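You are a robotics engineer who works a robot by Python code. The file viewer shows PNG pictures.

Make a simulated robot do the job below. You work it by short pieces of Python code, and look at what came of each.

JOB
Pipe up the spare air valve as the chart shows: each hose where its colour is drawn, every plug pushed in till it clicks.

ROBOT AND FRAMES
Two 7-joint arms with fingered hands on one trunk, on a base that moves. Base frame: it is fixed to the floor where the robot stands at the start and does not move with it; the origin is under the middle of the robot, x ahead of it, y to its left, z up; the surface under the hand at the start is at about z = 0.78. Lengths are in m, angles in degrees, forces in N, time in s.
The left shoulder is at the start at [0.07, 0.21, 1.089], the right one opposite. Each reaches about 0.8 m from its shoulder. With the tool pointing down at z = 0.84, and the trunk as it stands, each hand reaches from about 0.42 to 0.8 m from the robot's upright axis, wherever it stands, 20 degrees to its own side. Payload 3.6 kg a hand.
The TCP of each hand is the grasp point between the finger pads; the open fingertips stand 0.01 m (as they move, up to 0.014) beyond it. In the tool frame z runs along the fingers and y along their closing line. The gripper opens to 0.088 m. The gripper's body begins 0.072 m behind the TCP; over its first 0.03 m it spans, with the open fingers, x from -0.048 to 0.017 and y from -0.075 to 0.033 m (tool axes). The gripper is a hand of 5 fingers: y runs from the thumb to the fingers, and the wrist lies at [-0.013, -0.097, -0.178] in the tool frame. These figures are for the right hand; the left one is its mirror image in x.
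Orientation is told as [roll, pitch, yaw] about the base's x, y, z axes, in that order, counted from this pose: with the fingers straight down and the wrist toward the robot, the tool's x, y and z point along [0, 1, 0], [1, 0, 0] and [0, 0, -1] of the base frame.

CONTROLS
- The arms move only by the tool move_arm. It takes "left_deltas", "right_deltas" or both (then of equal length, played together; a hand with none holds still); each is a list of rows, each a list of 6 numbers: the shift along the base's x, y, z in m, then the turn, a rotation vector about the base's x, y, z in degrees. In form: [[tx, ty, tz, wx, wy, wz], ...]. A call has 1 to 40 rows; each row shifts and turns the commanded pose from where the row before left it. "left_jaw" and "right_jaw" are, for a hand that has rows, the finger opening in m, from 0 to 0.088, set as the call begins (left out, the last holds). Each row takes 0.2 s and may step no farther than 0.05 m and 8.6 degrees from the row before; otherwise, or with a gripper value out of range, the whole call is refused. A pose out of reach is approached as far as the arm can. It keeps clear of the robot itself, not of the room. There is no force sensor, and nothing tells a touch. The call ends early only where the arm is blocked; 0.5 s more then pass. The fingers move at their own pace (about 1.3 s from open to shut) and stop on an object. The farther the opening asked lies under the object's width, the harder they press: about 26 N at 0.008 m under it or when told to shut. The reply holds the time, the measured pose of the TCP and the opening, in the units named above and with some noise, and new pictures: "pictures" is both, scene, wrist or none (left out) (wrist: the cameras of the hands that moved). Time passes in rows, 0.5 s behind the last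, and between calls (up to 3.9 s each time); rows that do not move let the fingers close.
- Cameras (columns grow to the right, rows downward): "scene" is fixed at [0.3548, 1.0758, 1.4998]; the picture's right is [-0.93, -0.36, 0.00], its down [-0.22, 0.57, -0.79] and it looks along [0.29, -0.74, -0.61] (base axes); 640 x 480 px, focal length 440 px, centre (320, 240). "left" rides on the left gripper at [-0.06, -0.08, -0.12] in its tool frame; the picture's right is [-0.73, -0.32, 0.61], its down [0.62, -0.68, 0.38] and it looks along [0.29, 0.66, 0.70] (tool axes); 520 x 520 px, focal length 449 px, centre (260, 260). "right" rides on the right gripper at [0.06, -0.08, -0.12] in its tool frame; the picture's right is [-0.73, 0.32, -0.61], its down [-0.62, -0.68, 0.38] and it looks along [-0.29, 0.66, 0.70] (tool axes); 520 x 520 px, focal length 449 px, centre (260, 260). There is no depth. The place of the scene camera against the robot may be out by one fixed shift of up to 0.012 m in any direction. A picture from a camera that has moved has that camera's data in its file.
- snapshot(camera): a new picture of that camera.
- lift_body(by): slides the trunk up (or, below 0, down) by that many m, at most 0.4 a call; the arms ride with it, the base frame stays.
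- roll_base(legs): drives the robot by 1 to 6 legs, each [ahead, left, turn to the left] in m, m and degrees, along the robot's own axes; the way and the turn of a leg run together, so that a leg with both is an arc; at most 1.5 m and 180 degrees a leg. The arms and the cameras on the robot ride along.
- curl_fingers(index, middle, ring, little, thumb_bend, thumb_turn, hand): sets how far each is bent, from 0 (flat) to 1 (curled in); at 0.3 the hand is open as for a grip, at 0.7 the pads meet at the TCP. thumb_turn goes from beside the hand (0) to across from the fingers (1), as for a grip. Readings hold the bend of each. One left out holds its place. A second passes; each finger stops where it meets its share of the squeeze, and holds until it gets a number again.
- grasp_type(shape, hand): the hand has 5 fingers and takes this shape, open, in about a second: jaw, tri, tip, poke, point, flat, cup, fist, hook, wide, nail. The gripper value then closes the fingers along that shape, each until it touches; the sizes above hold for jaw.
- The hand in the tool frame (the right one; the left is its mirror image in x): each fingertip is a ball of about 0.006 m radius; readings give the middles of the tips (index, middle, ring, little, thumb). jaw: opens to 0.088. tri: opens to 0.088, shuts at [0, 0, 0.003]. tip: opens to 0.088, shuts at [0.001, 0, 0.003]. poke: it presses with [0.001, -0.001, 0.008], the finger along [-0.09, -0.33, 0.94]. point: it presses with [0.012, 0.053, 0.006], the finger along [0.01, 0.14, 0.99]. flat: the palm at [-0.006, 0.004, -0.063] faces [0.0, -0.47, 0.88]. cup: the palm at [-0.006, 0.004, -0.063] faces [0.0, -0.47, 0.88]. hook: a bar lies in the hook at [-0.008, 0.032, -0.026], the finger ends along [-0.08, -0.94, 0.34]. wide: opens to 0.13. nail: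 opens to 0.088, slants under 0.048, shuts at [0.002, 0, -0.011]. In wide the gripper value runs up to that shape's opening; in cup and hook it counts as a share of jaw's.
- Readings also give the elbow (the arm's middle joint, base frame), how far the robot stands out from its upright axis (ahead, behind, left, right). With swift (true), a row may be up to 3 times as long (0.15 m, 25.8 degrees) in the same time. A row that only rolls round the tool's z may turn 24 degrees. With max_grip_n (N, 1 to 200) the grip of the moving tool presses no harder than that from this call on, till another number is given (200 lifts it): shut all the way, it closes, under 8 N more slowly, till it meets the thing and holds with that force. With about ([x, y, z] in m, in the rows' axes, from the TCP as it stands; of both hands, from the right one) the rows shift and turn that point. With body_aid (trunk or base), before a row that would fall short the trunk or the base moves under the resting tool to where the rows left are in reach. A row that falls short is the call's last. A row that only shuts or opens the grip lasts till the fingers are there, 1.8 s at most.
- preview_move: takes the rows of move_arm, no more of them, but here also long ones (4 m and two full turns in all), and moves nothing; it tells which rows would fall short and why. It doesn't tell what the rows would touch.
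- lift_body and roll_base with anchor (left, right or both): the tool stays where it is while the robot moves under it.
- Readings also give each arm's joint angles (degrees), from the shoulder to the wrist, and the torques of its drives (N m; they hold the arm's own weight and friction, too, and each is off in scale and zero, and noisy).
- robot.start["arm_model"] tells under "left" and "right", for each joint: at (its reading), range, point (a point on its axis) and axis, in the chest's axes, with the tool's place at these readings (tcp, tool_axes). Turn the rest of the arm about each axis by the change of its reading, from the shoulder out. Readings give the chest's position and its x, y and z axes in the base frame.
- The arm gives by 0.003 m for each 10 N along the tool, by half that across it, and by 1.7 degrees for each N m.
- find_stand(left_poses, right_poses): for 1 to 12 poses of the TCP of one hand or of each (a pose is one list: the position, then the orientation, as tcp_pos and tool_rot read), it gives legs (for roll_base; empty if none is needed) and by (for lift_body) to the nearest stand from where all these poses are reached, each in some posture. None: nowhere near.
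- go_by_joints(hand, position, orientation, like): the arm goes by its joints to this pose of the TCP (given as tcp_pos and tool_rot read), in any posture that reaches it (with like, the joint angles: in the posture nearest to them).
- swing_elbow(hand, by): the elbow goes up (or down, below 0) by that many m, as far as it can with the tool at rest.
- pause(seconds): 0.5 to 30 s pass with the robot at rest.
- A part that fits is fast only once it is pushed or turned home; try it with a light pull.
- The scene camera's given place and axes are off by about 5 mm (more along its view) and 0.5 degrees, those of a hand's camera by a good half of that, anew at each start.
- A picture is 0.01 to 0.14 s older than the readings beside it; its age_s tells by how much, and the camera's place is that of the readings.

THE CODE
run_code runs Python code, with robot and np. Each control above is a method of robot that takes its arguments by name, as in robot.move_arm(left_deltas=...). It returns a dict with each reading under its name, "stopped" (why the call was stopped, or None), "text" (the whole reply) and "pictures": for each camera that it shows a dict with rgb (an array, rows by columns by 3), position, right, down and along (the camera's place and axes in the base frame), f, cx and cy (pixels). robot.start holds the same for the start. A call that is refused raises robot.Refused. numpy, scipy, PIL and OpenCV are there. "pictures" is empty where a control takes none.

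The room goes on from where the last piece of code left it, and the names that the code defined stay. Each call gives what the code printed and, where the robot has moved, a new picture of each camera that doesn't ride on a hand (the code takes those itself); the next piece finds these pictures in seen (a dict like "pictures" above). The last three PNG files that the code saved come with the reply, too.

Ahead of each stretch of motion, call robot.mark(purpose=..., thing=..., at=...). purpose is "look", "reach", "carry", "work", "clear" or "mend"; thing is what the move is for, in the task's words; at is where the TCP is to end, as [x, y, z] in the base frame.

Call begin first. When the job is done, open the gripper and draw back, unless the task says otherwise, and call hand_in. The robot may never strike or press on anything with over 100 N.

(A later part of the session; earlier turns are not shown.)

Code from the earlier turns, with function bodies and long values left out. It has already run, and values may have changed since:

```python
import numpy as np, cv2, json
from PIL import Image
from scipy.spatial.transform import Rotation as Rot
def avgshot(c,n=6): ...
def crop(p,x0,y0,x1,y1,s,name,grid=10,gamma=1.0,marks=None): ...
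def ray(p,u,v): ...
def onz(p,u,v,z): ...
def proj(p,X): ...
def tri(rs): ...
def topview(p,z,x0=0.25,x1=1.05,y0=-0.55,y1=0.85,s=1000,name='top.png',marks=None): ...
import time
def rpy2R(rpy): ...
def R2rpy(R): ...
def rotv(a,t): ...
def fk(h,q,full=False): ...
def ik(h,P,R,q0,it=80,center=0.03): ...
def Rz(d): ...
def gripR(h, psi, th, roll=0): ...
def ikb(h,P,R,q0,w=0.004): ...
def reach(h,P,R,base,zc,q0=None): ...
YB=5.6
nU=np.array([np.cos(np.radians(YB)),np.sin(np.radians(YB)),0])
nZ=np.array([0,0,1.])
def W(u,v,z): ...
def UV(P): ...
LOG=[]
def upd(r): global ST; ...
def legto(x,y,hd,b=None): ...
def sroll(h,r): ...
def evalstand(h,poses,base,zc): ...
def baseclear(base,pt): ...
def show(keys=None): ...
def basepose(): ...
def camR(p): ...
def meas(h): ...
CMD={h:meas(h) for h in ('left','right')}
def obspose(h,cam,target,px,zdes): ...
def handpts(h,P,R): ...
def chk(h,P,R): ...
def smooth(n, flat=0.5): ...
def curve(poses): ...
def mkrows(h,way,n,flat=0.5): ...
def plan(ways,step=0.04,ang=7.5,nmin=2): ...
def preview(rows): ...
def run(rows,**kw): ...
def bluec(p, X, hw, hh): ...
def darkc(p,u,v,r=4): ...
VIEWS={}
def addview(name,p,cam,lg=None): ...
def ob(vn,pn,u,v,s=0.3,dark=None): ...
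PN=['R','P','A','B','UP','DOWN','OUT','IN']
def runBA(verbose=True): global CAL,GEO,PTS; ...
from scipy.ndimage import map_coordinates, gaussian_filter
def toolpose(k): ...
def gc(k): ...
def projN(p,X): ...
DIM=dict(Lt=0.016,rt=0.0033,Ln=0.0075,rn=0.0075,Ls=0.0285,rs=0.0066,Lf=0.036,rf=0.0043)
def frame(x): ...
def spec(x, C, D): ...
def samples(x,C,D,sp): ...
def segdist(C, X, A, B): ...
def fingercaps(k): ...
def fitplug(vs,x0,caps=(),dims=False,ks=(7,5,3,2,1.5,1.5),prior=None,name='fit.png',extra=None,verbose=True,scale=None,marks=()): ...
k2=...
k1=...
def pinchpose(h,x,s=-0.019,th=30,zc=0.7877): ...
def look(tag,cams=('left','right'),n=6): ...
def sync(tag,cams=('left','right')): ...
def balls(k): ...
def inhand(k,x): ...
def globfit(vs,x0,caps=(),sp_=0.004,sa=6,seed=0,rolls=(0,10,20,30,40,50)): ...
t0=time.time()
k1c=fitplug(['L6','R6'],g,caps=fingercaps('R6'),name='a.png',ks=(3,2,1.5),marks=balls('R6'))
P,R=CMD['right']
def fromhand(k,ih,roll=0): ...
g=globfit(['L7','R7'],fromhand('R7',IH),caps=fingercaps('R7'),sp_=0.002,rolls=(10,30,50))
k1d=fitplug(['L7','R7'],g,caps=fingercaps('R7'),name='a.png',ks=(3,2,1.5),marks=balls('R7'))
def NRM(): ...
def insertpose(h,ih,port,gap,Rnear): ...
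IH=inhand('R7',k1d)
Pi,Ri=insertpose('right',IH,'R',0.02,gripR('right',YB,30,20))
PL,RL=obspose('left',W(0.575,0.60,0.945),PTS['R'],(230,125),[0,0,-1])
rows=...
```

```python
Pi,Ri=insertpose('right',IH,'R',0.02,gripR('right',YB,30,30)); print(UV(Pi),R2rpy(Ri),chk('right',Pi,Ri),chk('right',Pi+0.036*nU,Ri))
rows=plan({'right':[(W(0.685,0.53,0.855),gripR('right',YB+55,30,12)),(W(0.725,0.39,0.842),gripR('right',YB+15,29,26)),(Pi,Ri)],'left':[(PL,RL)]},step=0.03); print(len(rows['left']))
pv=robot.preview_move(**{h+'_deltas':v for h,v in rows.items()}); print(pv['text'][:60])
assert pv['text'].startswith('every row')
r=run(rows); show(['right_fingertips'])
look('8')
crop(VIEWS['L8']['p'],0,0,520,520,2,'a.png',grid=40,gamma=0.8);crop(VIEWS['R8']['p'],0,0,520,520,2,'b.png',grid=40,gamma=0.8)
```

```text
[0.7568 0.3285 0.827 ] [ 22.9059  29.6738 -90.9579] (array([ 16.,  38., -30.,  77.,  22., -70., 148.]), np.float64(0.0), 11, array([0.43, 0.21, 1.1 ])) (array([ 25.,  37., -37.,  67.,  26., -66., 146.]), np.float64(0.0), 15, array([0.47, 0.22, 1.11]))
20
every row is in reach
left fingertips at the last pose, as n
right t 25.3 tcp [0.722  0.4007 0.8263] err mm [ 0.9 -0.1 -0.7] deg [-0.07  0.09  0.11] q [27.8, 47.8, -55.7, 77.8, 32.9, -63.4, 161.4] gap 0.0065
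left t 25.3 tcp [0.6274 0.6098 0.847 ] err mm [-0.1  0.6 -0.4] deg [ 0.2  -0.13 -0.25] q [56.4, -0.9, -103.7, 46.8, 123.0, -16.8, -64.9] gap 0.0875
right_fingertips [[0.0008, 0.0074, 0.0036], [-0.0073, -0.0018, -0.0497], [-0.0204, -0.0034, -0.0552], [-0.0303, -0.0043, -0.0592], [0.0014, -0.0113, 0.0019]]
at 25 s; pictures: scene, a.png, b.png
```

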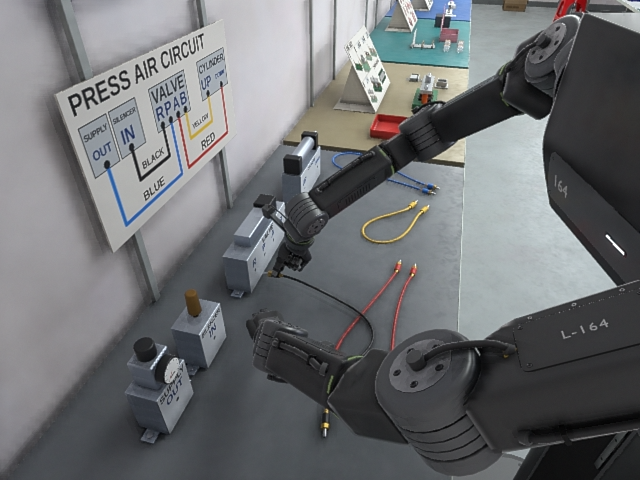

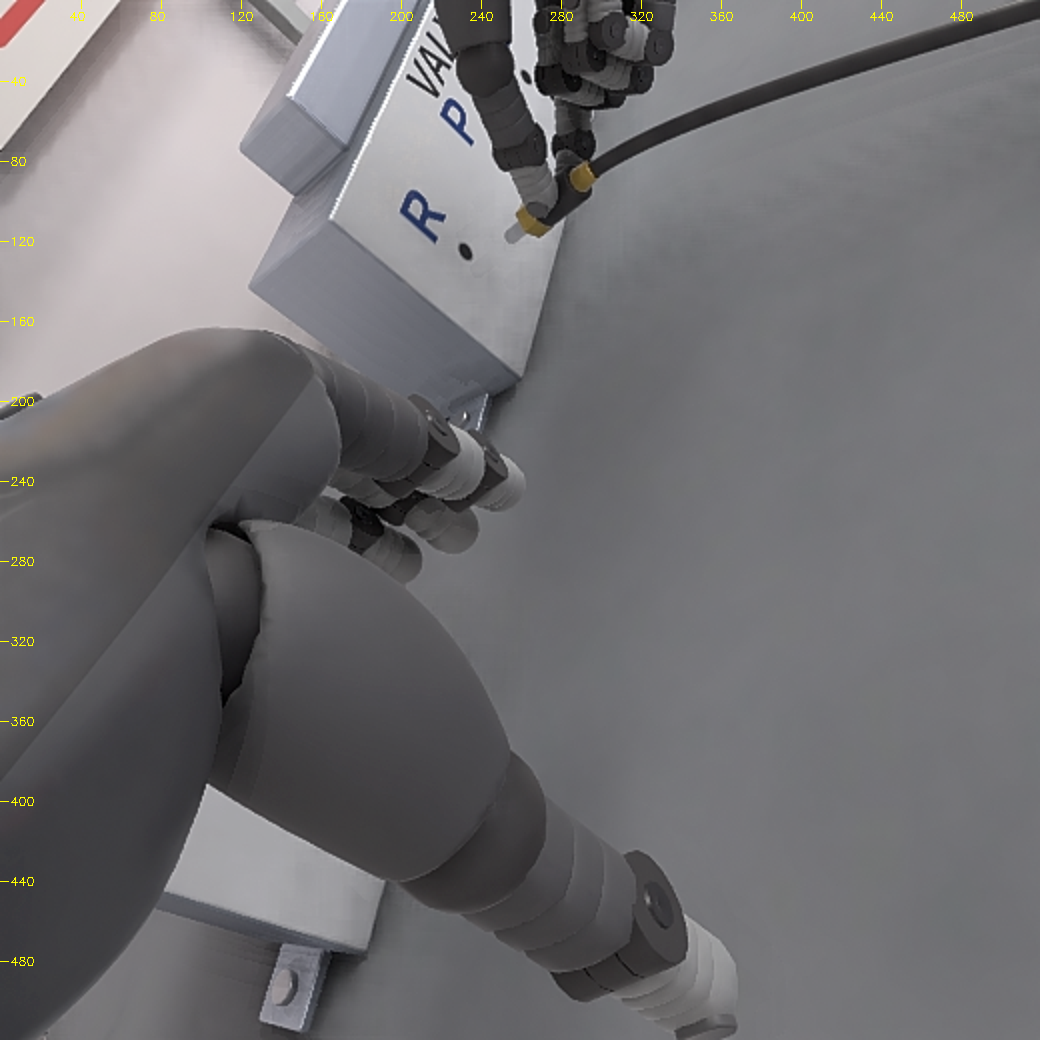

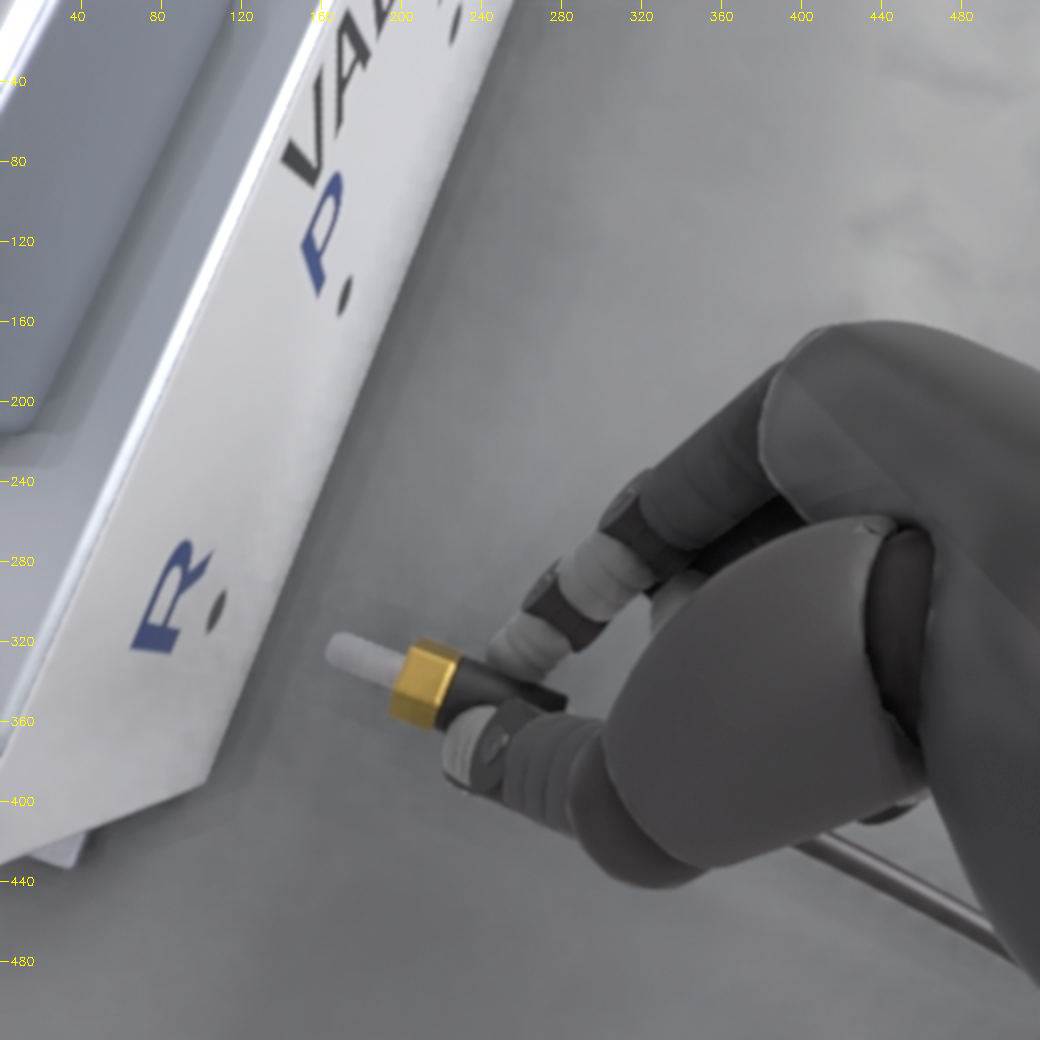

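```python
from scipy.special import erf
def portfit(k,pn,rad=0.00375,search=5):
    c=gc(k); X=PTS[pn]; n=NRM(); e1=np.array([-n[1],n[0],0]); U=projN(c,[X,X+e1*rad,X+nZ*rad]); A=(U[1:]-U[0]).T
    if (X-c['position'])@c['along']<0.05 or (c['position']-X)@n>-0.005: return None
    g=c['rgb'].astype(float).mean(2); hw=int(np.abs(A).sum(1).max()+3); sg=1.1 if VIEWS[k]['cam']=='right' else 0.55
    if U[0].min()<hw or U[0][0]>g.shape[1]-hw-1 or U[0][1]>g.shape[0]-hw-1: return None
    ss=4; yy,xx=np.mgrid[-(hw+search+3)*ss:(hw+search+3)*ss+1,-(hw+search+3)*ss:(hw+search+3)*ss+1]/ss
    q=np.linalg.inv(A)@np.stack([xx.ravel(),yy.ravel()]); M=((q**2).sum(0)<1).reshape(xx.shape).astype(float)
    Tm=gaussian_filter(M,sg*ss); Mk=gaussian_filter(M,1.6*ss)>0.02; o=(hw+search+3)*ss
    def sc(d,full=False):
        ce=U[0]+d; ci=ce.round().astype(int); Y,X_=np.mgrid[ci[1]-hw-1:ci[1]+hw+2,ci[0]-hw-1:ci[0]+hw+2]
        ok=(X_>=0)&(Y>=0)&(X_<g.shape[1])&(Y<g.shape[0])&Mk[o+(Y-ci[1])*ss,o+(X_-ci[0])*ss]; X_=X_[ok];Y=Y[ok]
        t=map_coordinates(Tm,[o+(Y-ce[1])*ss,o+(X_-ce[0])*ss],order=1); B=np.stack([np.ones_like(t),t,X_-ci[0],Y-ci[1]],1); v=g[Y,X_]
        co=np.linalg.lstsq(B,v,rcond=None)[0]; r=np.sqrt(np.mean((B@co-v)**2)); s=r/max(-co[1],1e-3)
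        return (s,co) if full else s
    ds=[(a,b) for a in np.arange(-search,search+.1,1) for b in np.arange(-search,search+.1,1)]
    d=np.array(min(ds,key=lambda d:sc(np.array(d))))
    from scipy.optimize import minimize
    d=minimize(sc,d,method='Nelder-Mead',options=dict(xatol=0.01,initial_simplex=[d,d+[.4,0],d+[0,.4]])).x; s,co=sc(d,True)
    return U[0]+d,d,s,-co[1]/co[0]
def addports(k,skip=()):
    for pn in PN:
        if pn in skip: continue
        f=portfit(k,pn)
        if f and f[2]<0.075 and f[3]>0.4: ob(k,pn,*f[0],0.2); print(k,pn,f[0].round(2),'off',f[1].round(2),'res',round(f[2],3),'con',round(f[3],2))
addports('L8');addports('R8')
x=runBA()
g=globfit(['L8','R8'],fromhand('R8',IH),caps=fingercaps('R8'),sp_=0.004,sa=10,rolls=(0,20,40))
k1e=fitplug(['L8','R8'],g,caps=fingercaps('R8'),name='a.png',ks=(3,2,1.5),marks=balls('R8')+[PTS['R']])
print(inhand('R8',k1e))
```

```text
L8 R [232.3  125.41] off [ 0.64 -1.13] res 0.059 con 0.85
R8 R [107.67 305.44] off [2.11 2.15] res 0.068 con 0.59
R8 P [171.93 147.51] off [2.29 1.76] res 0.071 con 0.63
rms 0.7082748727766457
left [-2.7 -0.6 -2.7] [-0.16 -0.02  0.11] sd [0.6 0.6 1. ]
right [-3.5 -0.2  2.1] [ 0.17 -0.08  0.11] sd [0.5 0.4 0.7]
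scene [-0.9  0.6 -3.6] [0.25 0.22 0.28] sd [4.  3.4 2.2]
face u,yaw,port z,table z,top z [0.8083 5.332  0.826  0.7825 0.8812] [0.0006 0.0593 0.0007 0.0007 0.0007]
L0 [ 0.1 -0.3  0.2] [-0.01 -0.02 -0.  ]
R0 [-0.2  0.2 -0.1] [0.01 0.02 0.04]
R1 [0.1 0.3 0.2] [ 0.   -0.03  0.04]
R2 [-0.2 -0.2  0.3] [ 0.01  0.01 -0.07]
R3 [ 0.1 -0.1 -0.4] [ 0.01 -0.03 -0.03]
L4 [-0.2  0.  -0.2] [ 0.03  0.   -0.02]
R4 [-0.1 -0.1  0.1] [0.02 0.01 0.01]
L8 [ 0.2  0.3 -0. ] [ 0.   -0.    0.03]
R8 [ 0.2 -0.2 -0. ] [-0.    0.    0.02]
  big ('S0', 'UP', 304.22033898305085) [-0.2 -2.1]
  big ('R3', 'su_rt', 84.8) [-1.3  2.3]
  big ('R3', 'si_rt', 184.6) [-2.5  1.1]
  big ('L0', 'su_lt', 77.3) [-6.5 -0. ]
  big ('L4', 'R4', 0) [0.3 2.8]
glob [np.float64(2.1), np.float64(2.09), np.float64(2.09)] [ 0.7408  0.4059  0.8215  3.0917 -6.0161  0.    ]
plug [ 0.7406  0.4059  0.8215  2.7148 -6.1143  8.7154] sd [0.05 0.04 0.09] [0.2 0.3 1.2] cost 27.1 n [63, 63] 
(array([ 0.0151, -0.0024,  0.0135]), array([ 0.8675, -0.0019,  0.4975]))
at 25 s; pictures: a.png
```

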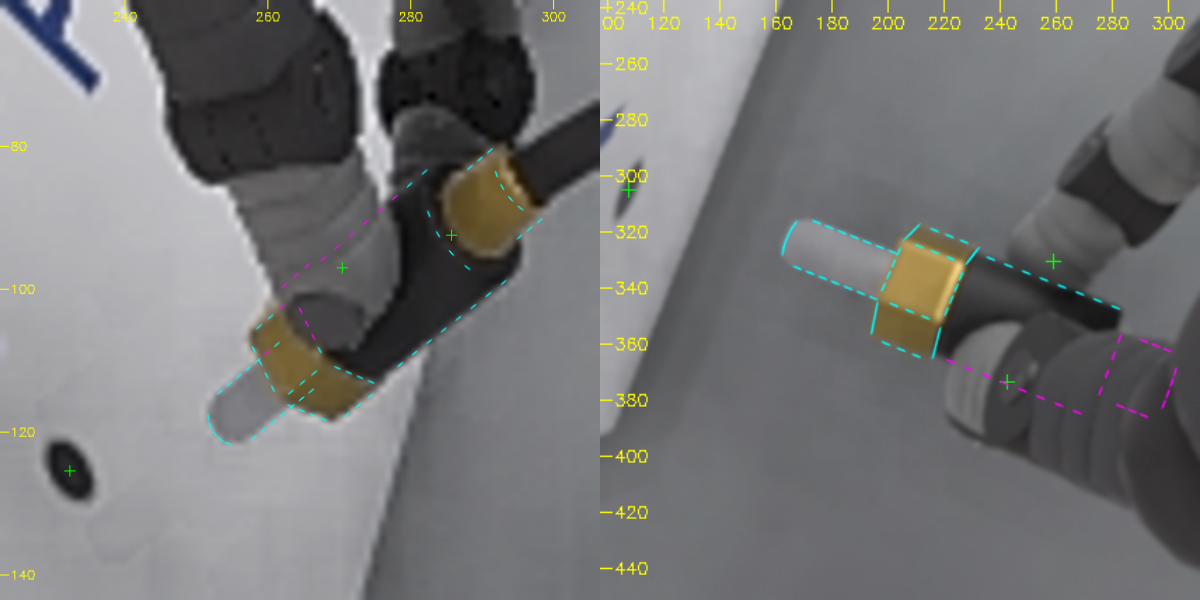

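```python
def report(k,x,pn):
    n=NRM(); e1=np.array([-n[1],n[0],0]); a=frame(x)[0]; tip=x[:3]+a*DIM['Lt']-PTS[pn]; ih=inhand(k,x)
    tp=VIEWS[k]['tips']; mid=(tp[0]+tp[4])/2; s=(mid-ih[0])@ih[1]; off=ih[0]+s*ih[1]-mid
    print(f'tip in {tip@n*1e3:.2f} left {tip@e1*1e3:.2f} up {tip[2]*1e3:.2f} mm; yaw {x[3]-GEO[1]:.1f} pitch {x[4]:.1f}; pinch s {s*1e3:.1f} off',(off*1e3).round(1),'inhand',(ih[0]*1e3).round(1),ih[1].round(3))
    return ih
IH=report('R8',k1e,'R'); sync('8',('right',))
Pi,Ri=insertpose('right',IH,'R',0.005,CMD['right'][1])
rows=plan({'right':[(Pi,Ri)]},step=0.008,ang=3.5); print(len(rows['right']))
r=run(rows,max_grip_n=12); show(['right_fingertips'])
look('9'); VIEWS['L9']['P'],VIEWS['L9']['R']=toolpose('L8')
addports('L9');addports('R9'); x=runBA(False)
g=globfit(['L9','R9'],fromhand('R9',IH),caps=fingercaps('R9'),sp_=0.002,sa=5,rolls=(0,20,40))
k1f=fitplug(['L9','R9'],g,caps=fingercaps('R9'),name='a.png',ks=(3,2,1.5),marks=balls('R9')+[PTS['R']])
IH=report('R9',k1f,'R')
```

```text
tip in -19.25 left -0.88 up -6.04 mm; yaw -2.6 pitch -6.1; pinch s -17.5 off [-1.2 -0.4  2.1] inhand [15.1 -2.4 13.5] [ 0.867 -0.002  0.498]
2
right t 26.2 tcp [0.7347 0.4001 0.8279] err mm [-0.6 -1.4 -0.7] deg [ 0.18  0.08 -0.07] q [25.4, 47.9, -53.5, 78.1, 26.4, -58.5, 162.3] gap 0.007
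right_fingertips [[0.0021, 0.0074, 0.0032], [-0.0073, -0.0018, -0.0497], [-0.0204, -0.0034, -0.0552], [-0.0303, -0.0043, -0.0592], [0.0009, -0.0124, 0.0023]]
R9 R [151.5  317.95] off [ 2.62 -1.86] res 0.072 con 0.56
R9 P [216.49 168.1 ] off [ 2.3  -0.96] res 0.07 con 0.64
R9 A [273.    37.61] off [ 2.15 -0.65] res 0.065 con 0.59
glob [np.float64(2.1), np.float64(2.02), np.float64(1.81)] [ 0.7523  0.4125  0.83   25.597  12.95    0.    ]
plug [ 0.7522  0.4125  0.8304 26.038  13.6609 -3.0942] sd [0.04 0.04 0.08] [0.2 0.3 1.2] cost 38.7 n [69, 61] 
tip in -8.17 left 10.25 up 7.71 mm; yaw 20.7 pitch 13.7; pinch s -17.1 off [-1.1 -0.   2. ] inhand [14.1 -9.6 12. ] [ 0.804 -0.419  0.422]
at 27 s; pictures: scene, a.png
```

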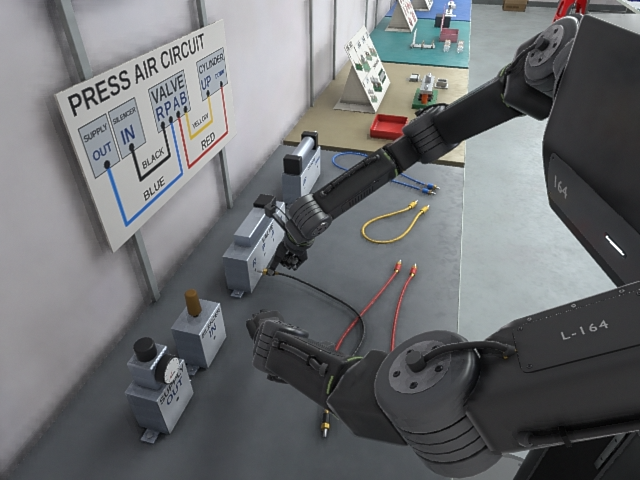

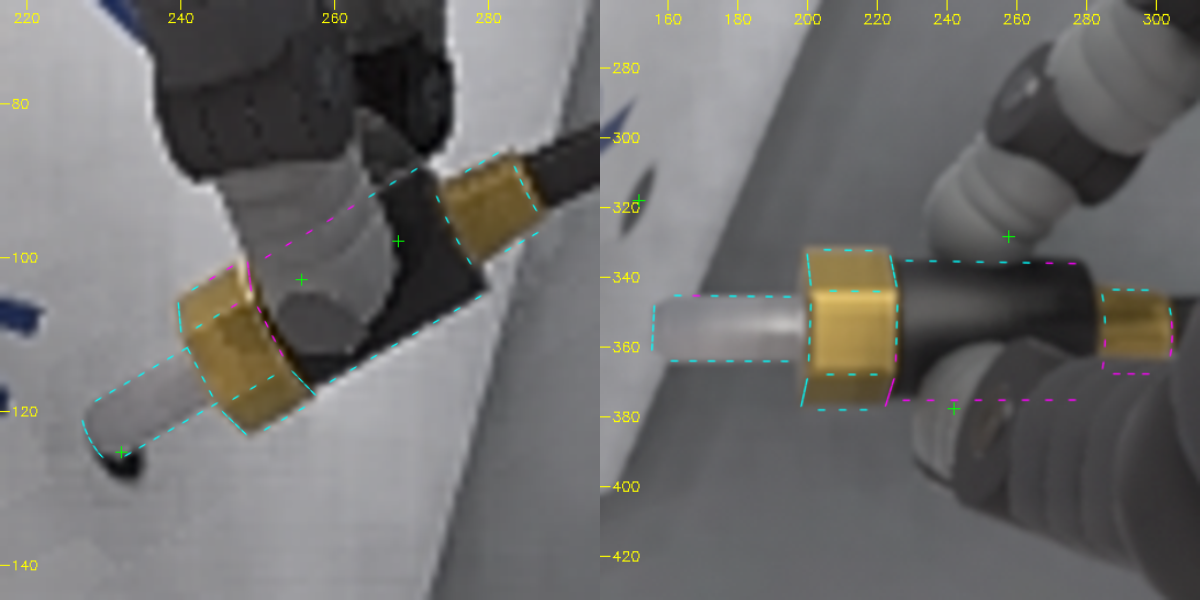

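```python
tiles=[crop(VIEWS[k]['p'],150,270,350,430,3,None,grid=20,gamma=0.7,marks=projN(gc(k),balls(k))) for k in('R6','R7','R8','R9')]
Image.fromarray(np.vstack([np.hstack(tiles[:2]),np.hstack(tiles[2:])])).save('a.png')
q=avgshot('right'); print(np.abs(q['rgb'].astype(float)-VIEWS['R9']['p']['rgb']).mean())
crop(VIEWS['L9']['p'],180,0,520,200,3,'b.png',grid=20,gamma=0.7)
for l in LOG[-5:]: print(l['time_s'],l['right_bend'],l['right_finger_gap'],l['right_fingertips'][0],l['right_fingertips'][4])
print(LOG[-1]['text'])
```

```text
2.41273791913215
17.1 [0.58, 0.93, 0.95, 0.96, 0.57, 1.0] 0.0276 [0.0005, 0.0185, 0.0028] [-0.0002, -0.0207, 0.0021]
18.3 [0.67, 0.93, 0.95, 0.97, 0.63, 1.0] 0.0098 [0.0006, 0.0084, 0.003] [-0.0001, -0.0128, 0.002]
19.7 [0.68, 1.0, 1.0, 1.0, 0.64, 1.0] 0.0103 [0.0021, 0.0074, 0.0037] [-0.0001, -0.0128, 0.002]
25.3 [0.69, 1.0, 1.0, 1.0, 0.64, 1.0] 0.0065 [0.0008, 0.0074, 0.0036] [0.0014, -0.0113, 0.0019]
26.2 [0.68, 1.0, 1.0, 1.0, 0.64, 1.0] 0.007 [0.0021, 0.0074, 0.0032] [0.0009, -0.0124, 0.0023]
time_s: 26.2
left_tcp_pos: [0.627, 0.6101, 0.8468]
left_tool_rot: [2.4, -12.4, -53.4]
left_finger_gap: 0.0875
left_shape: jaw
left_bend: [0.3, 0.3, 0.3, 0.3, 0.3, 0.97]
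left_fingertips: [[-0.005, 0.0489, 0.0018], [0.0085, 0.05, 0.0028], [0.0227, 0.0504, -0.0006], [0.0362, 0.0477, -0.0165], [0.0, -0.0501, 0.0008]]
left_joint angles: [56.7, -0.7, -104.0, 47.3, 122.9, -16.6, -64.5]
left_joint torques: [14.04, -2.64, 3.72, 1.15, 0.14, 0.19, -0.07]
left_elbow: [0.3302, 0.8325, 1.1593]
right_tcp_pos: [0.7347, 0.4001, 0.8279]
right_tool_rot: [29.7, 30.0, -84.9]
right_finger_gap: 0.007
right_shape: tip
right_bend: [0.68, 1.0, 1.0, 1.0, 0.64, 1.0]
right_fingertips: [[0.0021, 0.0074, 0.0032], [-0.0073, -0.0018, -0.0497], [-0.0204, -0.0034, -0.0552], [-0.0303, -0.0043, -0.0592], [0.0009, -0.0124, 0.0023]]
right_joint angles: [25.4, 47.9, -53.5, 78.1, 26.4, -58.5, 162.3]
right_joint torques: [8.17, 7.41, 3.67, 1.01, -0.51, 0.18, 0.03]
right_elbow: [0.4374, 0.2257, 1.1417]
right joints allow a turn about the tool's z of: [110.0, -80.0]
trunk travel left (down, up): [-0.871, 0.069]
robot x, y, heading: [0.1046, 0.5424, 23.4]
stands out: [0.557, 0.267, 0.267, 0.498]
chest position: [0.1089, 0.5418, 1.3353]
chest axes: [[0.9179, 0.3967, -0.0028], [-0.3967, 0.9179, 0.0014], [0.0031, -0.0002, 1.0]]
at 27 s; pictures: a.png, b.png
```

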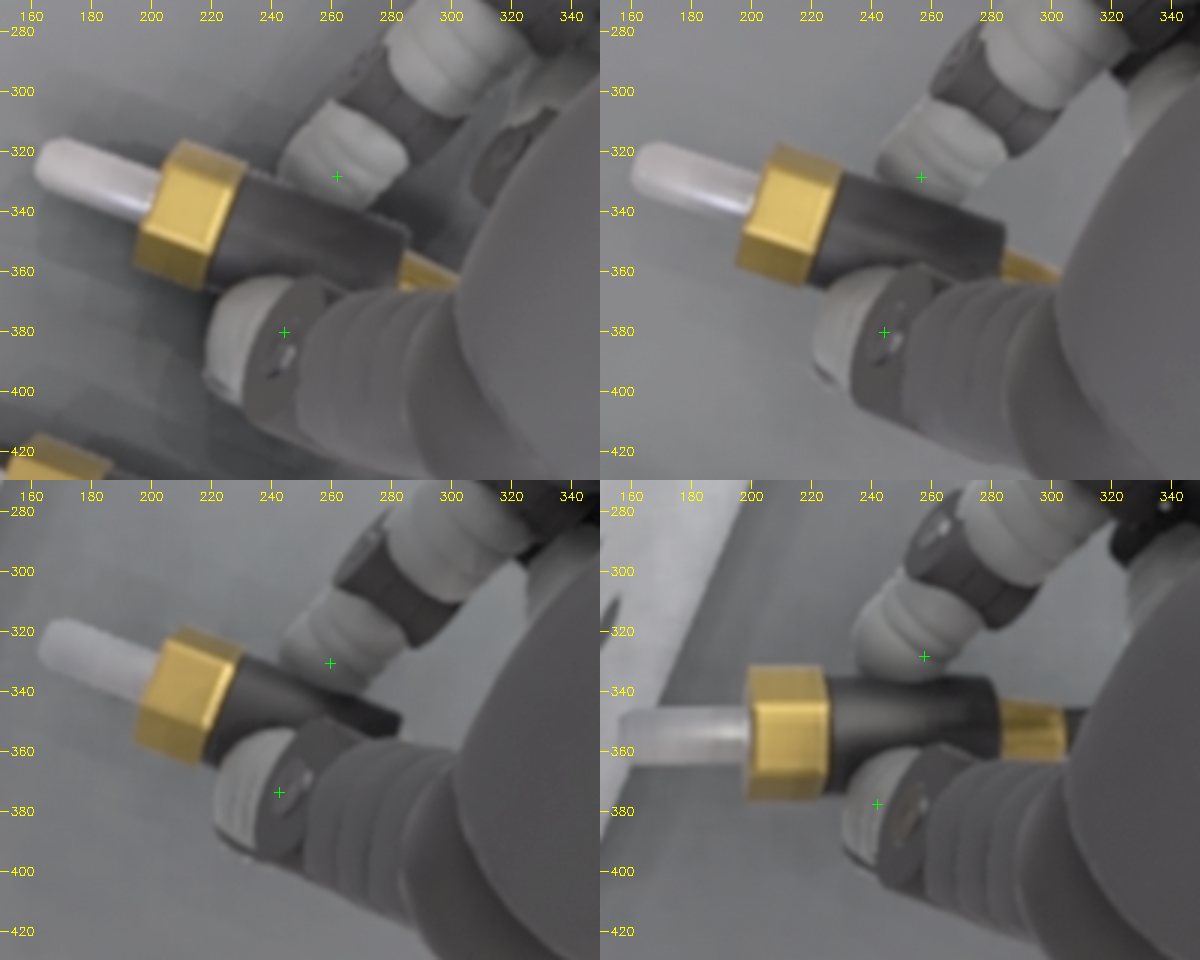

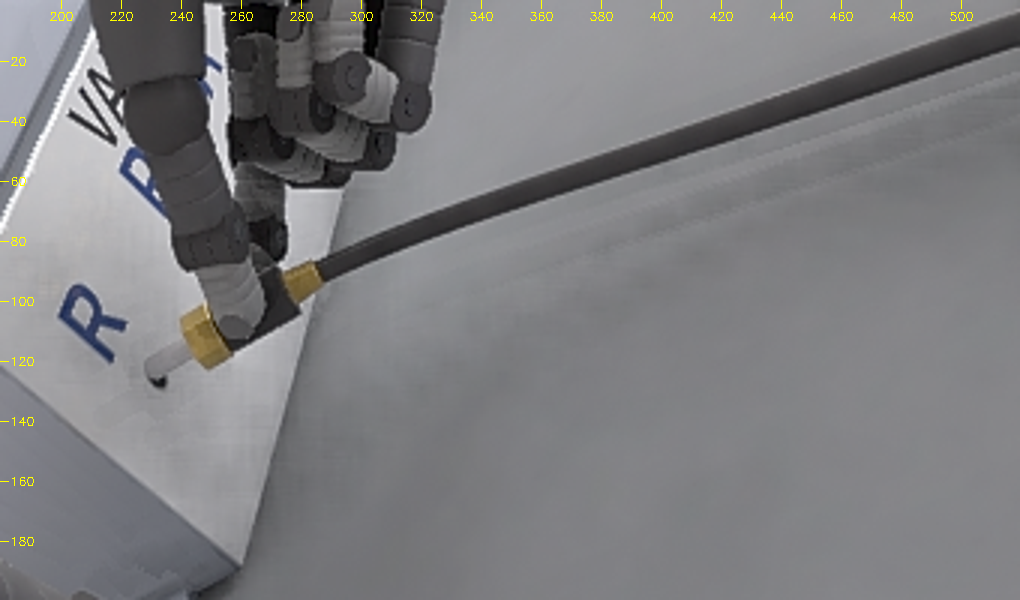

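```python
robot.mark(purpose='mend',thing='black hose plug in the pinch',at=list(map(float,CMD['right'][0])))
r=run({'right':[[0]*6]},max_grip_n=28); show(['right_fingertips'])
def measure(tag,h,pn,ih,static=None,sp_=0.002,sa=5,x0=None,skip=()):
    o='left' if h=='right' else 'right'; kh,ko=h[0].upper()+tag,o[0].upper()+tag
    look(tag)
    if static: VIEWS[ko]['P'],VIEWS[ko]['R']=toolpose(static)
    addports(kh,skip);addports(ko,skip); runBA(False)
    g=globfit([ko,kh],fromhand(kh,ih) if x0 is None else x0,caps=fingercaps(kh),sp_=sp_,sa=sa,rolls=(0,20,40))
    x=fitplug([ko,kh],g,caps=fingercaps(kh),name='a.png',ks=(3,2,1.5),marks=balls(kh)+[PTS[pn]])
    return x,report(kh,x,pn)
k1g,IH=measure('10','right','R',IH,static='L8',sp_=0.005,sa=12)
```

```text
right t 27.4 tcp [0.7347 0.4003 0.8278] err mm [-0.6 -1.2 -0.8] deg [ 0.09 -0.01 -0.12] q [25.4, 47.8, -53.5, 78.1, 26.4, -58.5, 162.3] gap 0.0035
right_fingertips [[0.002, 0.0017, 0.0023], [-0.0064, -0.003, -0.0473], [-0.0217, -0.0052, -0.0531], [-0.0312, -0.0062, -0.0584], [0.0071, -0.0046, -0.0001]]
R10 R [151.47 318.24] off [ 1.42 -0.69] res 0.068 con 0.63
R10 P [216.5  168.18] off [ 1.38 -0.47] res 0.068 con 0.64
R10 A [273.01  37.81] off [ 1.36 -0.24] res 0.063 con 0.6
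L10 R [231.74 125.09] off [-0.54 -0.34] res 0.052 con 0.86
glob [np.float64(0.93), np.float64(0.85), np.float64(0.84)] [ 0.7522  0.4271  0.8238 -4.9958 27.8969 40.    ]
plug [ 0.752   0.4266  0.8237 -5.9015 27.6943 38.2031] sd [0.07 0.09 0.29] [0.3 0.4 1.2] cost 28.6 n [9, 48] 
tip in -7.52 left 17.23 up 4.09 mm; yaw -11.2 pitch 27.7; pinch s -5.9 off [ -1.6 -16.9  22.5] inhand [  8.8 -18.8  23.6] [ 0.996 -0.085  0.008]
at 28 s; pictures: scene, a.png
```

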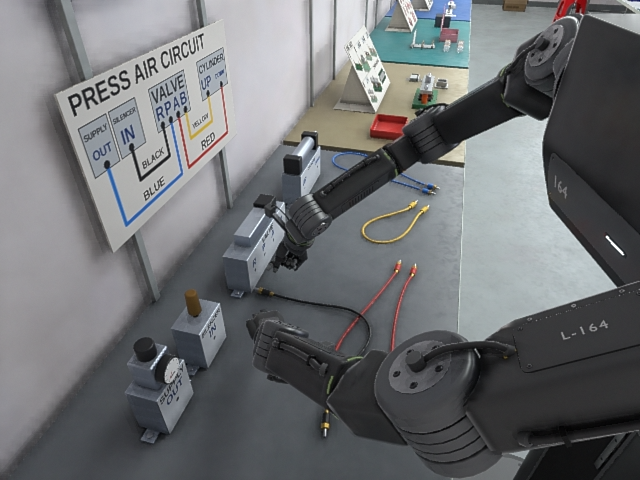

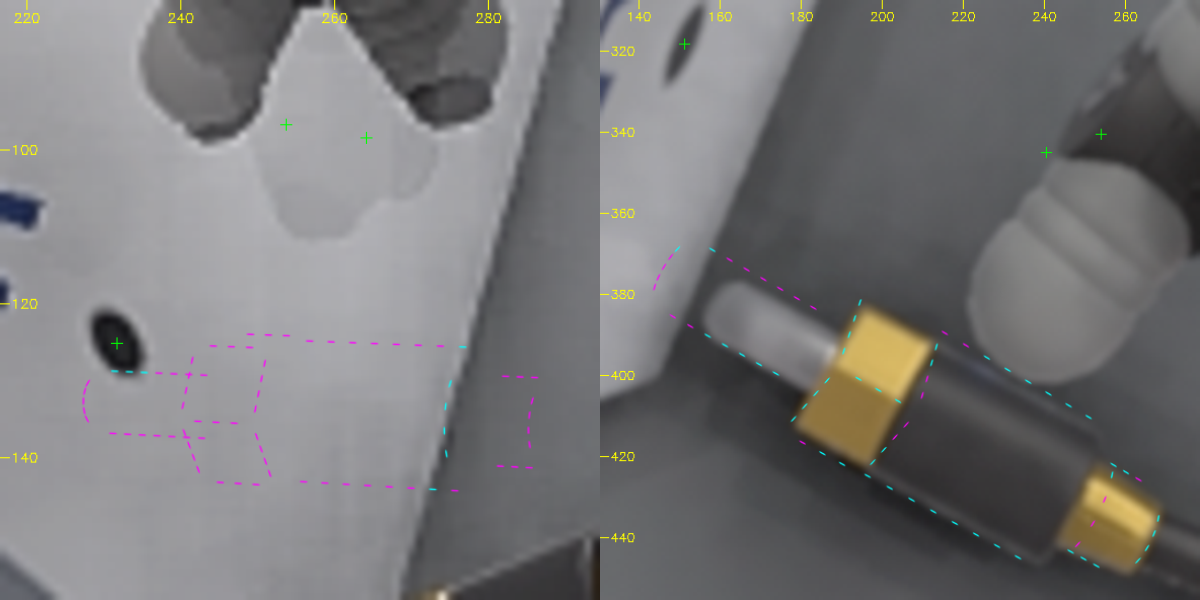

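```python
def avgshot(c,n=6):
    ps=[robot.snapshot(camera=c)['pictures'][c] for i in range(n+2)][2:]
    p=dict(ps[-1]); p['rgb']=np.mean([q['rgb'].astype(float) for q in ps],0).round().astype(np.uint8)
    for k in ['position','right','down','along']:
        p[k]=np.mean([q[k] for q in ps],0)
    return p
look('11'); VIEWS['L11']['P'],VIEWS['L11']['R']=toolpose('L8'); VIEWS['R11']['P'],VIEWS['R11']['R']=toolpose('R10')
c=gc('R11'); O=onz(c,187,398,0.789); T=onz(c,158,383,0.789); print(O,UV(O))
x0=np.r_[O,np.degrees(np.arctan2(*(T-O)[[1,0]])),0,0]
g=globfit(['L11','R11'],x0,sp_=0.003,sa=5,rolls=(0,20,40))
k1=fitplug(['L11','R11'],g,name='a.png',ks=(3,2,1.5)); print(UV(k1[:3]))
crop(VIEWS['L11']['p'],0,0,520,330,2,'b.png',grid=40,gamma=0.8)
for th in (8,12):
  for roll in (20,30,45,55):
    print(th,roll,[chk('right',PTS[p]-0.018*nU,gripR('right',YB,th,roll))[:3] for p in('R','IN')])
print(chk('right',k1[:3]-0.018*frame(k1)[0],gripR('right',k1[3],8)))
```

```text
[0.7541 0.4323 0.789 ] [0.7927 0.3567 0.789 ]
glob [np.float64(2.17), np.float64(2.07), np.float64(2.06)] [ 0.7535  0.4325  0.7892 -1.1978  1.1335 40.    ]
plug [ 0.7535  0.4325  0.7891 -1.1936  1.3345 42.3043] sd [0.05 0.05 0.1 ] [0.2 0.3 1.2] cost 44.6 n [68, 69] 
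[0.7921 0.3569 0.7891]
8 20 [(array([ 55.,  39., -91.,  54.,  61., -62., 139.]), np.float64(0.0), 19), (array([ 57.,  -2., -70.,  11.,  43., -66., 134.]), np.float64(0.0031), 9)]
8 30 [(array([ 49.,  43., -78.,  54.,  64., -58., 131.]), np.float64(0.0), 23), (array([ 53.,  11., -71.,  32.,  51., -65., 138.]), np.float64(0.0), 16)]
8 45 [(array([ 46.,  45., -74.,  50.,  83., -50., 113.]), np.float64(0.0), 31), (array([ 49.,  19., -67.,  41.,  61., -57., 132.]), np.float64(0.0), 24)]
8 55 [(array([ 41.,  43., -62.,  42.,  93., -51.,  96.]), np.float64(0.0), 30), (array([ 46.,  22., -61.,  41.,  69., -51., 122.]), np.float64(0.0), 30)]
12 20 [(array([ 48.,  41., -77.,  58.,  49., -65., 143.]), np.float64(0.0), 16), (array([ 53.,   4., -68.,  24.,  36., -69., 143.]), np.float64(0.0), 12)]
12 30 [(array([ 45.,  44., -72.,  58.,  56., -58., 136.]), np.float64(0.0), 23), (array([ 50.,  13., -68.,  39.,  43., -66., 144.]), np.float64(0.0), 15)]
12 45 [(array([ 42.,  47., -69.,  54.,  76., -48., 120.]), np.float64(0.0), 33), (array([ 44.,  20., -57.,  46.,  49., -58., 137.]), np.float64(0.0), 23)]
12 55 [(array([ 38.,  46., -61.,  48.,  90., -46., 103.]), np.float64(0.0), 35), (array([ 40.,  22., -51.,  46.,  57., -52., 128.]), np.float64(0.0), 29)]
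(array([ 51.,   9., -83.,  11.,  43., -70., 140.]), np.float64(0.0007), 9, array([0.52, 0.41, 1.14]))
at 28 s; pictures: a.png, b.png
```

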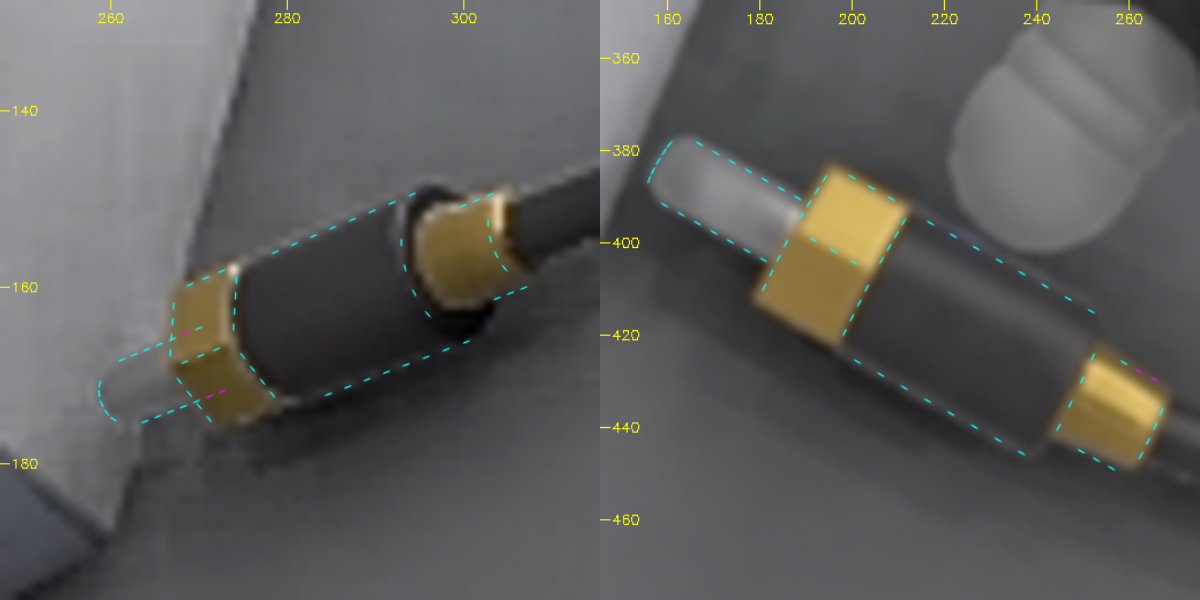

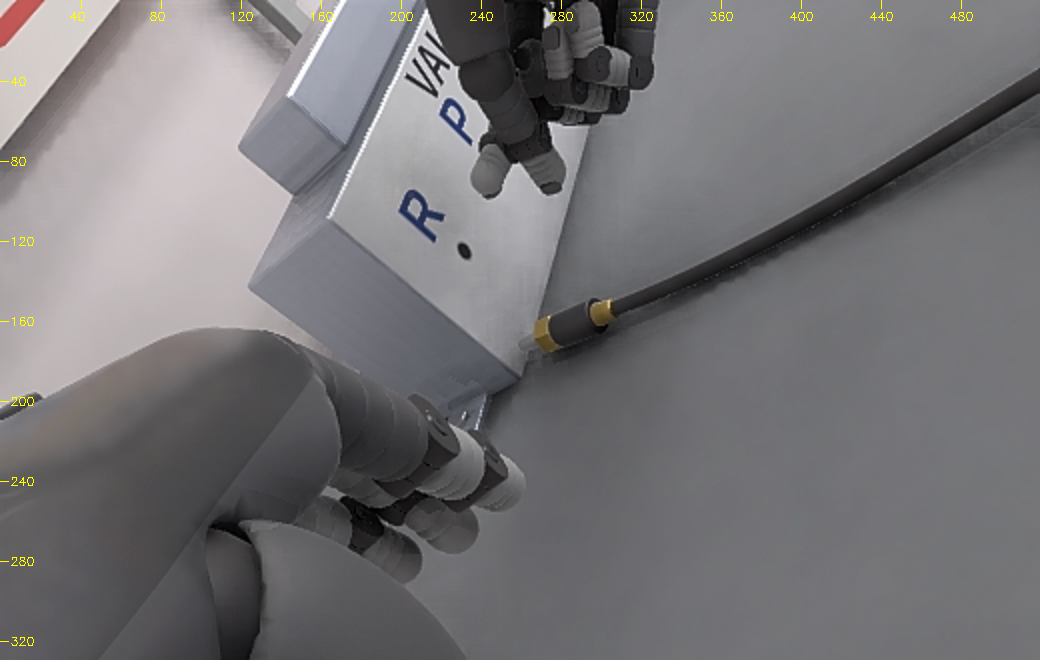

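```python
b=basepose()
for zc in (1.335,1.30,1.27,1.24):
    out=[]
    for P,R in [(k1[:3]-0.018*frame(k1)[0],gripR('right',k1[3],8)),(PTS['R']-0.05*nU,gripR('right',YB,8,30)),(PTS['R']-0.018*nU,gripR('right',YB,8,30)),(k2[:3],gripR('right',105,8)),(PTS['IN']-0.06*nU,gripR('right',YB,8,40)),(PTS['IN']-0.018*nU,gripR('right',YB,8,40))]:
        q,e,mg,el=reach('right',P,R,b,zc); out.append((round(mg),int(q[3])) if e<5e-4 else None)
    print(zc,out)
```

```text
1.335 [None, (21, 66), (23, 54), (18, 84), (18, 58), (21, 39)]
1.3 [(8, 41), (20, 73), (21, 63), (11, 92), (11, 67), (16, 51)]
1.27 [(7, 51), (20, 79), (21, 69), (7, 99), (13, 73), (12, 58)]
1.24 [(6, 59), (18, 83), (20, 74), (5, 104), (12, 77), (13, 64)]
at 28 s; pictures: none, as the robot has not moved
```

```python
Pg,Rg=pinchpose('right',k1,s=-0.018,th=8)
robot.mark(purpose='mend',thing='fallen black hose plug',at=list(map(float,Pg)))
r=upd(robot.lift_body(by=-0.033,anchor='both')); show(['left_tcp_pos','right_tcp_pos','chest position'])
CMD['right']=meas('right')
rows=plan({'right':[(Pg+[0,0,0.05]-0.004*nU,Rg)]},step=0.02,ang=7)
def go(rows,**kw):
    pv=robot.preview_move(**{h+'_deltas':v for h,v in rows.items()})
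    assert pv['text'].startswith('every row'),pv['text']
    return run(rows,**kw)
r=go(rows,right_jaw=0.05)
r=upd(robot.grasp_type(shape='tri',hand='right')); show(['right_shape','right_bend','right_fingertips','right_finger_gap','right_tcp_pos'])
look('12')
crop(VIEWS['L12']['p'],100,0,420,260,3,'a.png',grid=40,gamma=0.8);crop(VIEWS['R12']['p'],0,0,520,520,2,'b.png',grid=40,gamma=0.8)
```

```text
left_tcp_pos [0.6269, 0.6101, 0.847]
right_tcp_pos [0.7346, 0.4005, 0.8284]
chest position [0.1095, 0.5417, 1.3037]
right t 32.4 tcp [0.7322 0.4319 0.842 ] err mm [ 1.1 -0.5  1. ] deg [-0.   -0.2  -0.01] q [71.0, 30.2, -116.6, 60.3, 67.6, -81.0, 161.3] gap 0.0501
right_shape tri
right_bend [0.32, 0.35, 0.95, 0.96, 0.34, 0.98]
right_fingertips [[0.0074, 0.0488, 0.0031], [-0.0088, 0.0448, 0.0031], [-0.0208, -0.0054, -0.047], [-0.0307, -0.0071, -0.0519], [0.0001, -0.0492, 0.001]]
right_finger_gap 0.078
right_tcp_pos [0.7325, 0.4321, 0.8417]
at 42 s; pictures: scene, a.png, b.png
```

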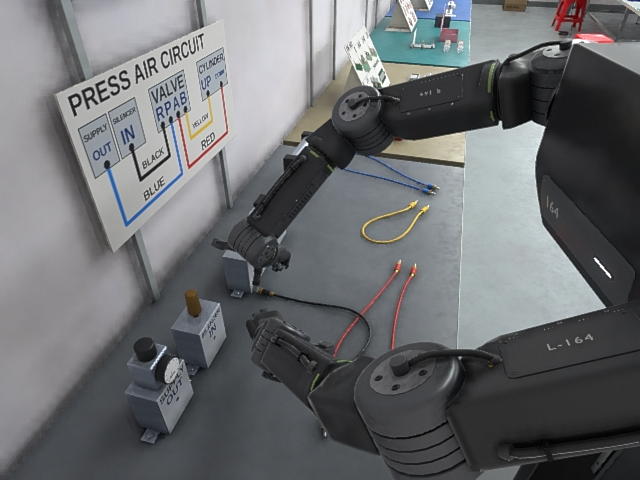

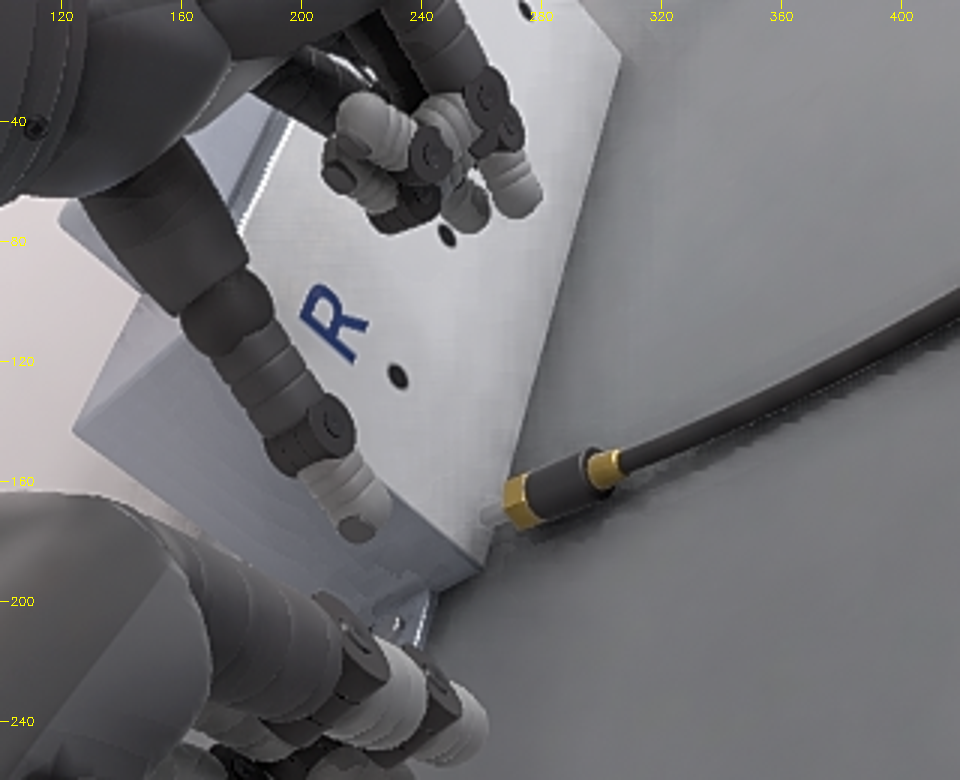

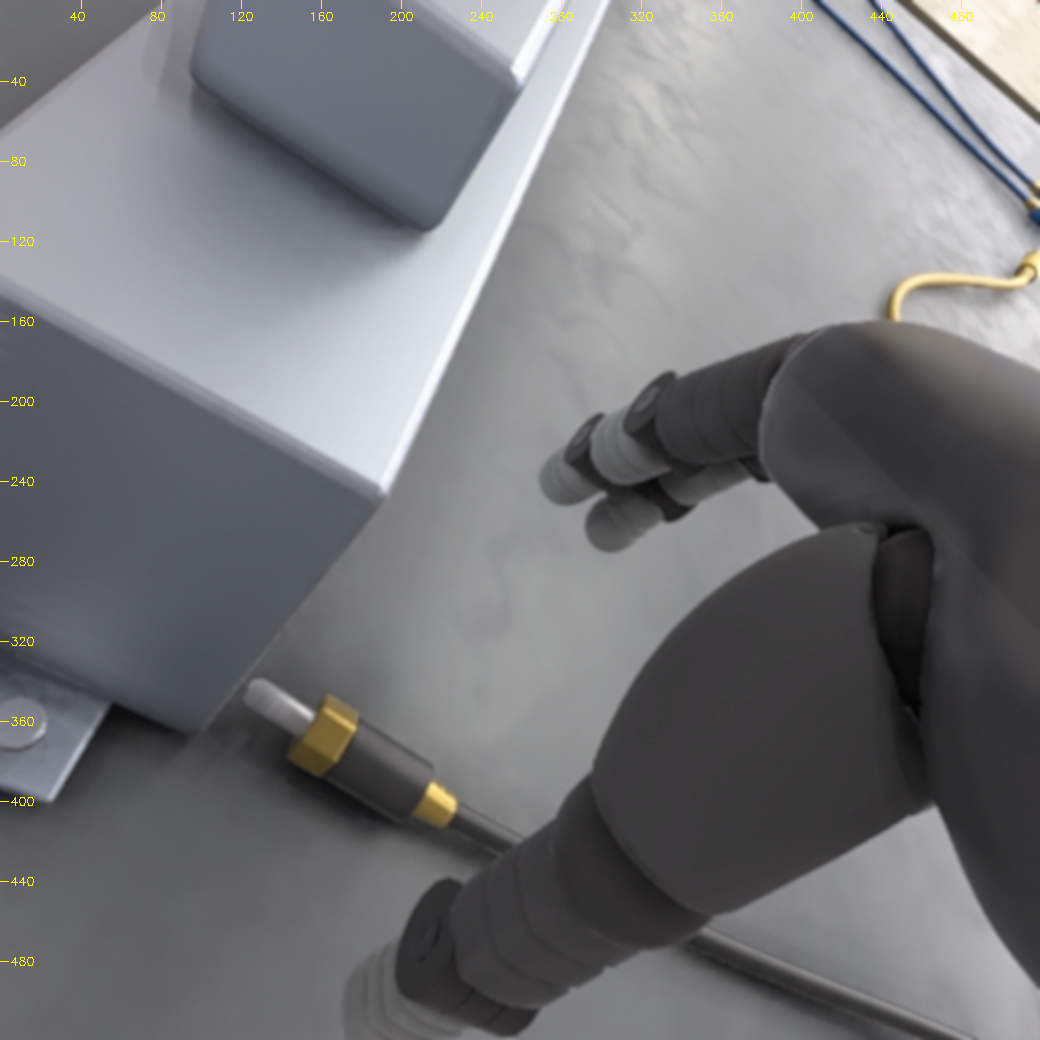

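```python
def pinchpose(h,x,s=-0.0175,th=8,zc=0.7873):
    a,b,c=frame([*x[:4],0]); G=np.array(x[:3])+a*s; G[2]=zc
    R=gripR(h,x[3],th); return G-R@np.array([0,-0.001,0.003]),R
def balls(k):
    P,R=toolpose(k); return [P+R@VIEWS[k]['tips'][i] for i in(0,1,4)]
def fingercaps(k):
    P,R=toolpose(k); tp=VIEWS[k]['tips']; s=1 if VIEWS[k]['cam']=='right' else -1
    w=lambda v:P+R@np.array(v)
    th=tp[4]; ix=tp[0]; mi=tp[1]
    return [(w(th),w(th+[0,-0.011,-0.02]),0.0078),(w(th+[0,-0.011,-0.02]),w([0,-0.03,-0.06]),0.011),(w(ix),w(ix+[0.002*s,0.018,-0.022]),0.007),(w(mi),w(mi+[0,0.018,-0.022]),0.007)]
addports('L12'); runBA(False)
g=globfit(['L12','R12'],k1,sp_=0.001,sa=2,rolls=(40,))
k1=fitplug(['L12','R12'],g,name=None,ks=(3,2,1.5))
sync('12',('right',))
Pg,Rg=pinchpose('right',k1)
r=go(plan({'right':[(Pg,Rg)]},step=0.009),right_jaw=0.028); show(['right_fingertips'])
look('13'); VIEWS['L13']['P'],VIEWS['L13']['R']=toolpose('L12')
print(balls('R13'))
k1b=fitplug(['L13','R13'],k1,caps=fingercaps('R13'),name='a.png',ks=(4,3,2,1.5),marks=balls('R13'))
crop(VIEWS['L13']['p'],150,60,350,240,5,'b.png',grid=20,gamma=0.8)
```

```text
L12 R [232.19 125.13] off [ 0.23 -0.35] res 0.058 con 0.87
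glob [np.float64(1.96)] [ 0.7541  0.4327  0.7884 -1.3858  0.9093 40.    ]
plug [ 0.7544  0.4334  0.7891 -0.4127  2.343  42.2246] sd [0.06 0.08 0.13] [0.3 0.4 2.2] cost 45.3 n [65, 82] 
right t 46.7 tcp [0.7358 0.4335 0.7907] err mm [-0.6  1.   0.4] deg [0.1  0.1  0.21] q [64.5, 22.2, -119.6, 43.6, 71.1, -73.1, 155.7] gap 0.0286
right_fingertips [[0.0073, 0.0201, 0.0035], [-0.0069, 0.0203, 0.0026], [-0.0208, -0.0054, -0.047], [-0.0307, -0.0071, -0.0519], [0.0, -0.0211, 0.0019]]
[array([0.7429, 0.4125, 0.788 ]), array([0.7287, 0.4124, 0.787 ]), array([0.7356, 0.4538, 0.7887])]
plug [ 0.7539  0.4326  0.7886 -1.4626  2.848  41.7327] sd [0.1  0.16 0.24] [0.4 0.6 1.1] cost 34.2 n [35, 68]
at 47 s; pictures: scene, a.png, b.png
```

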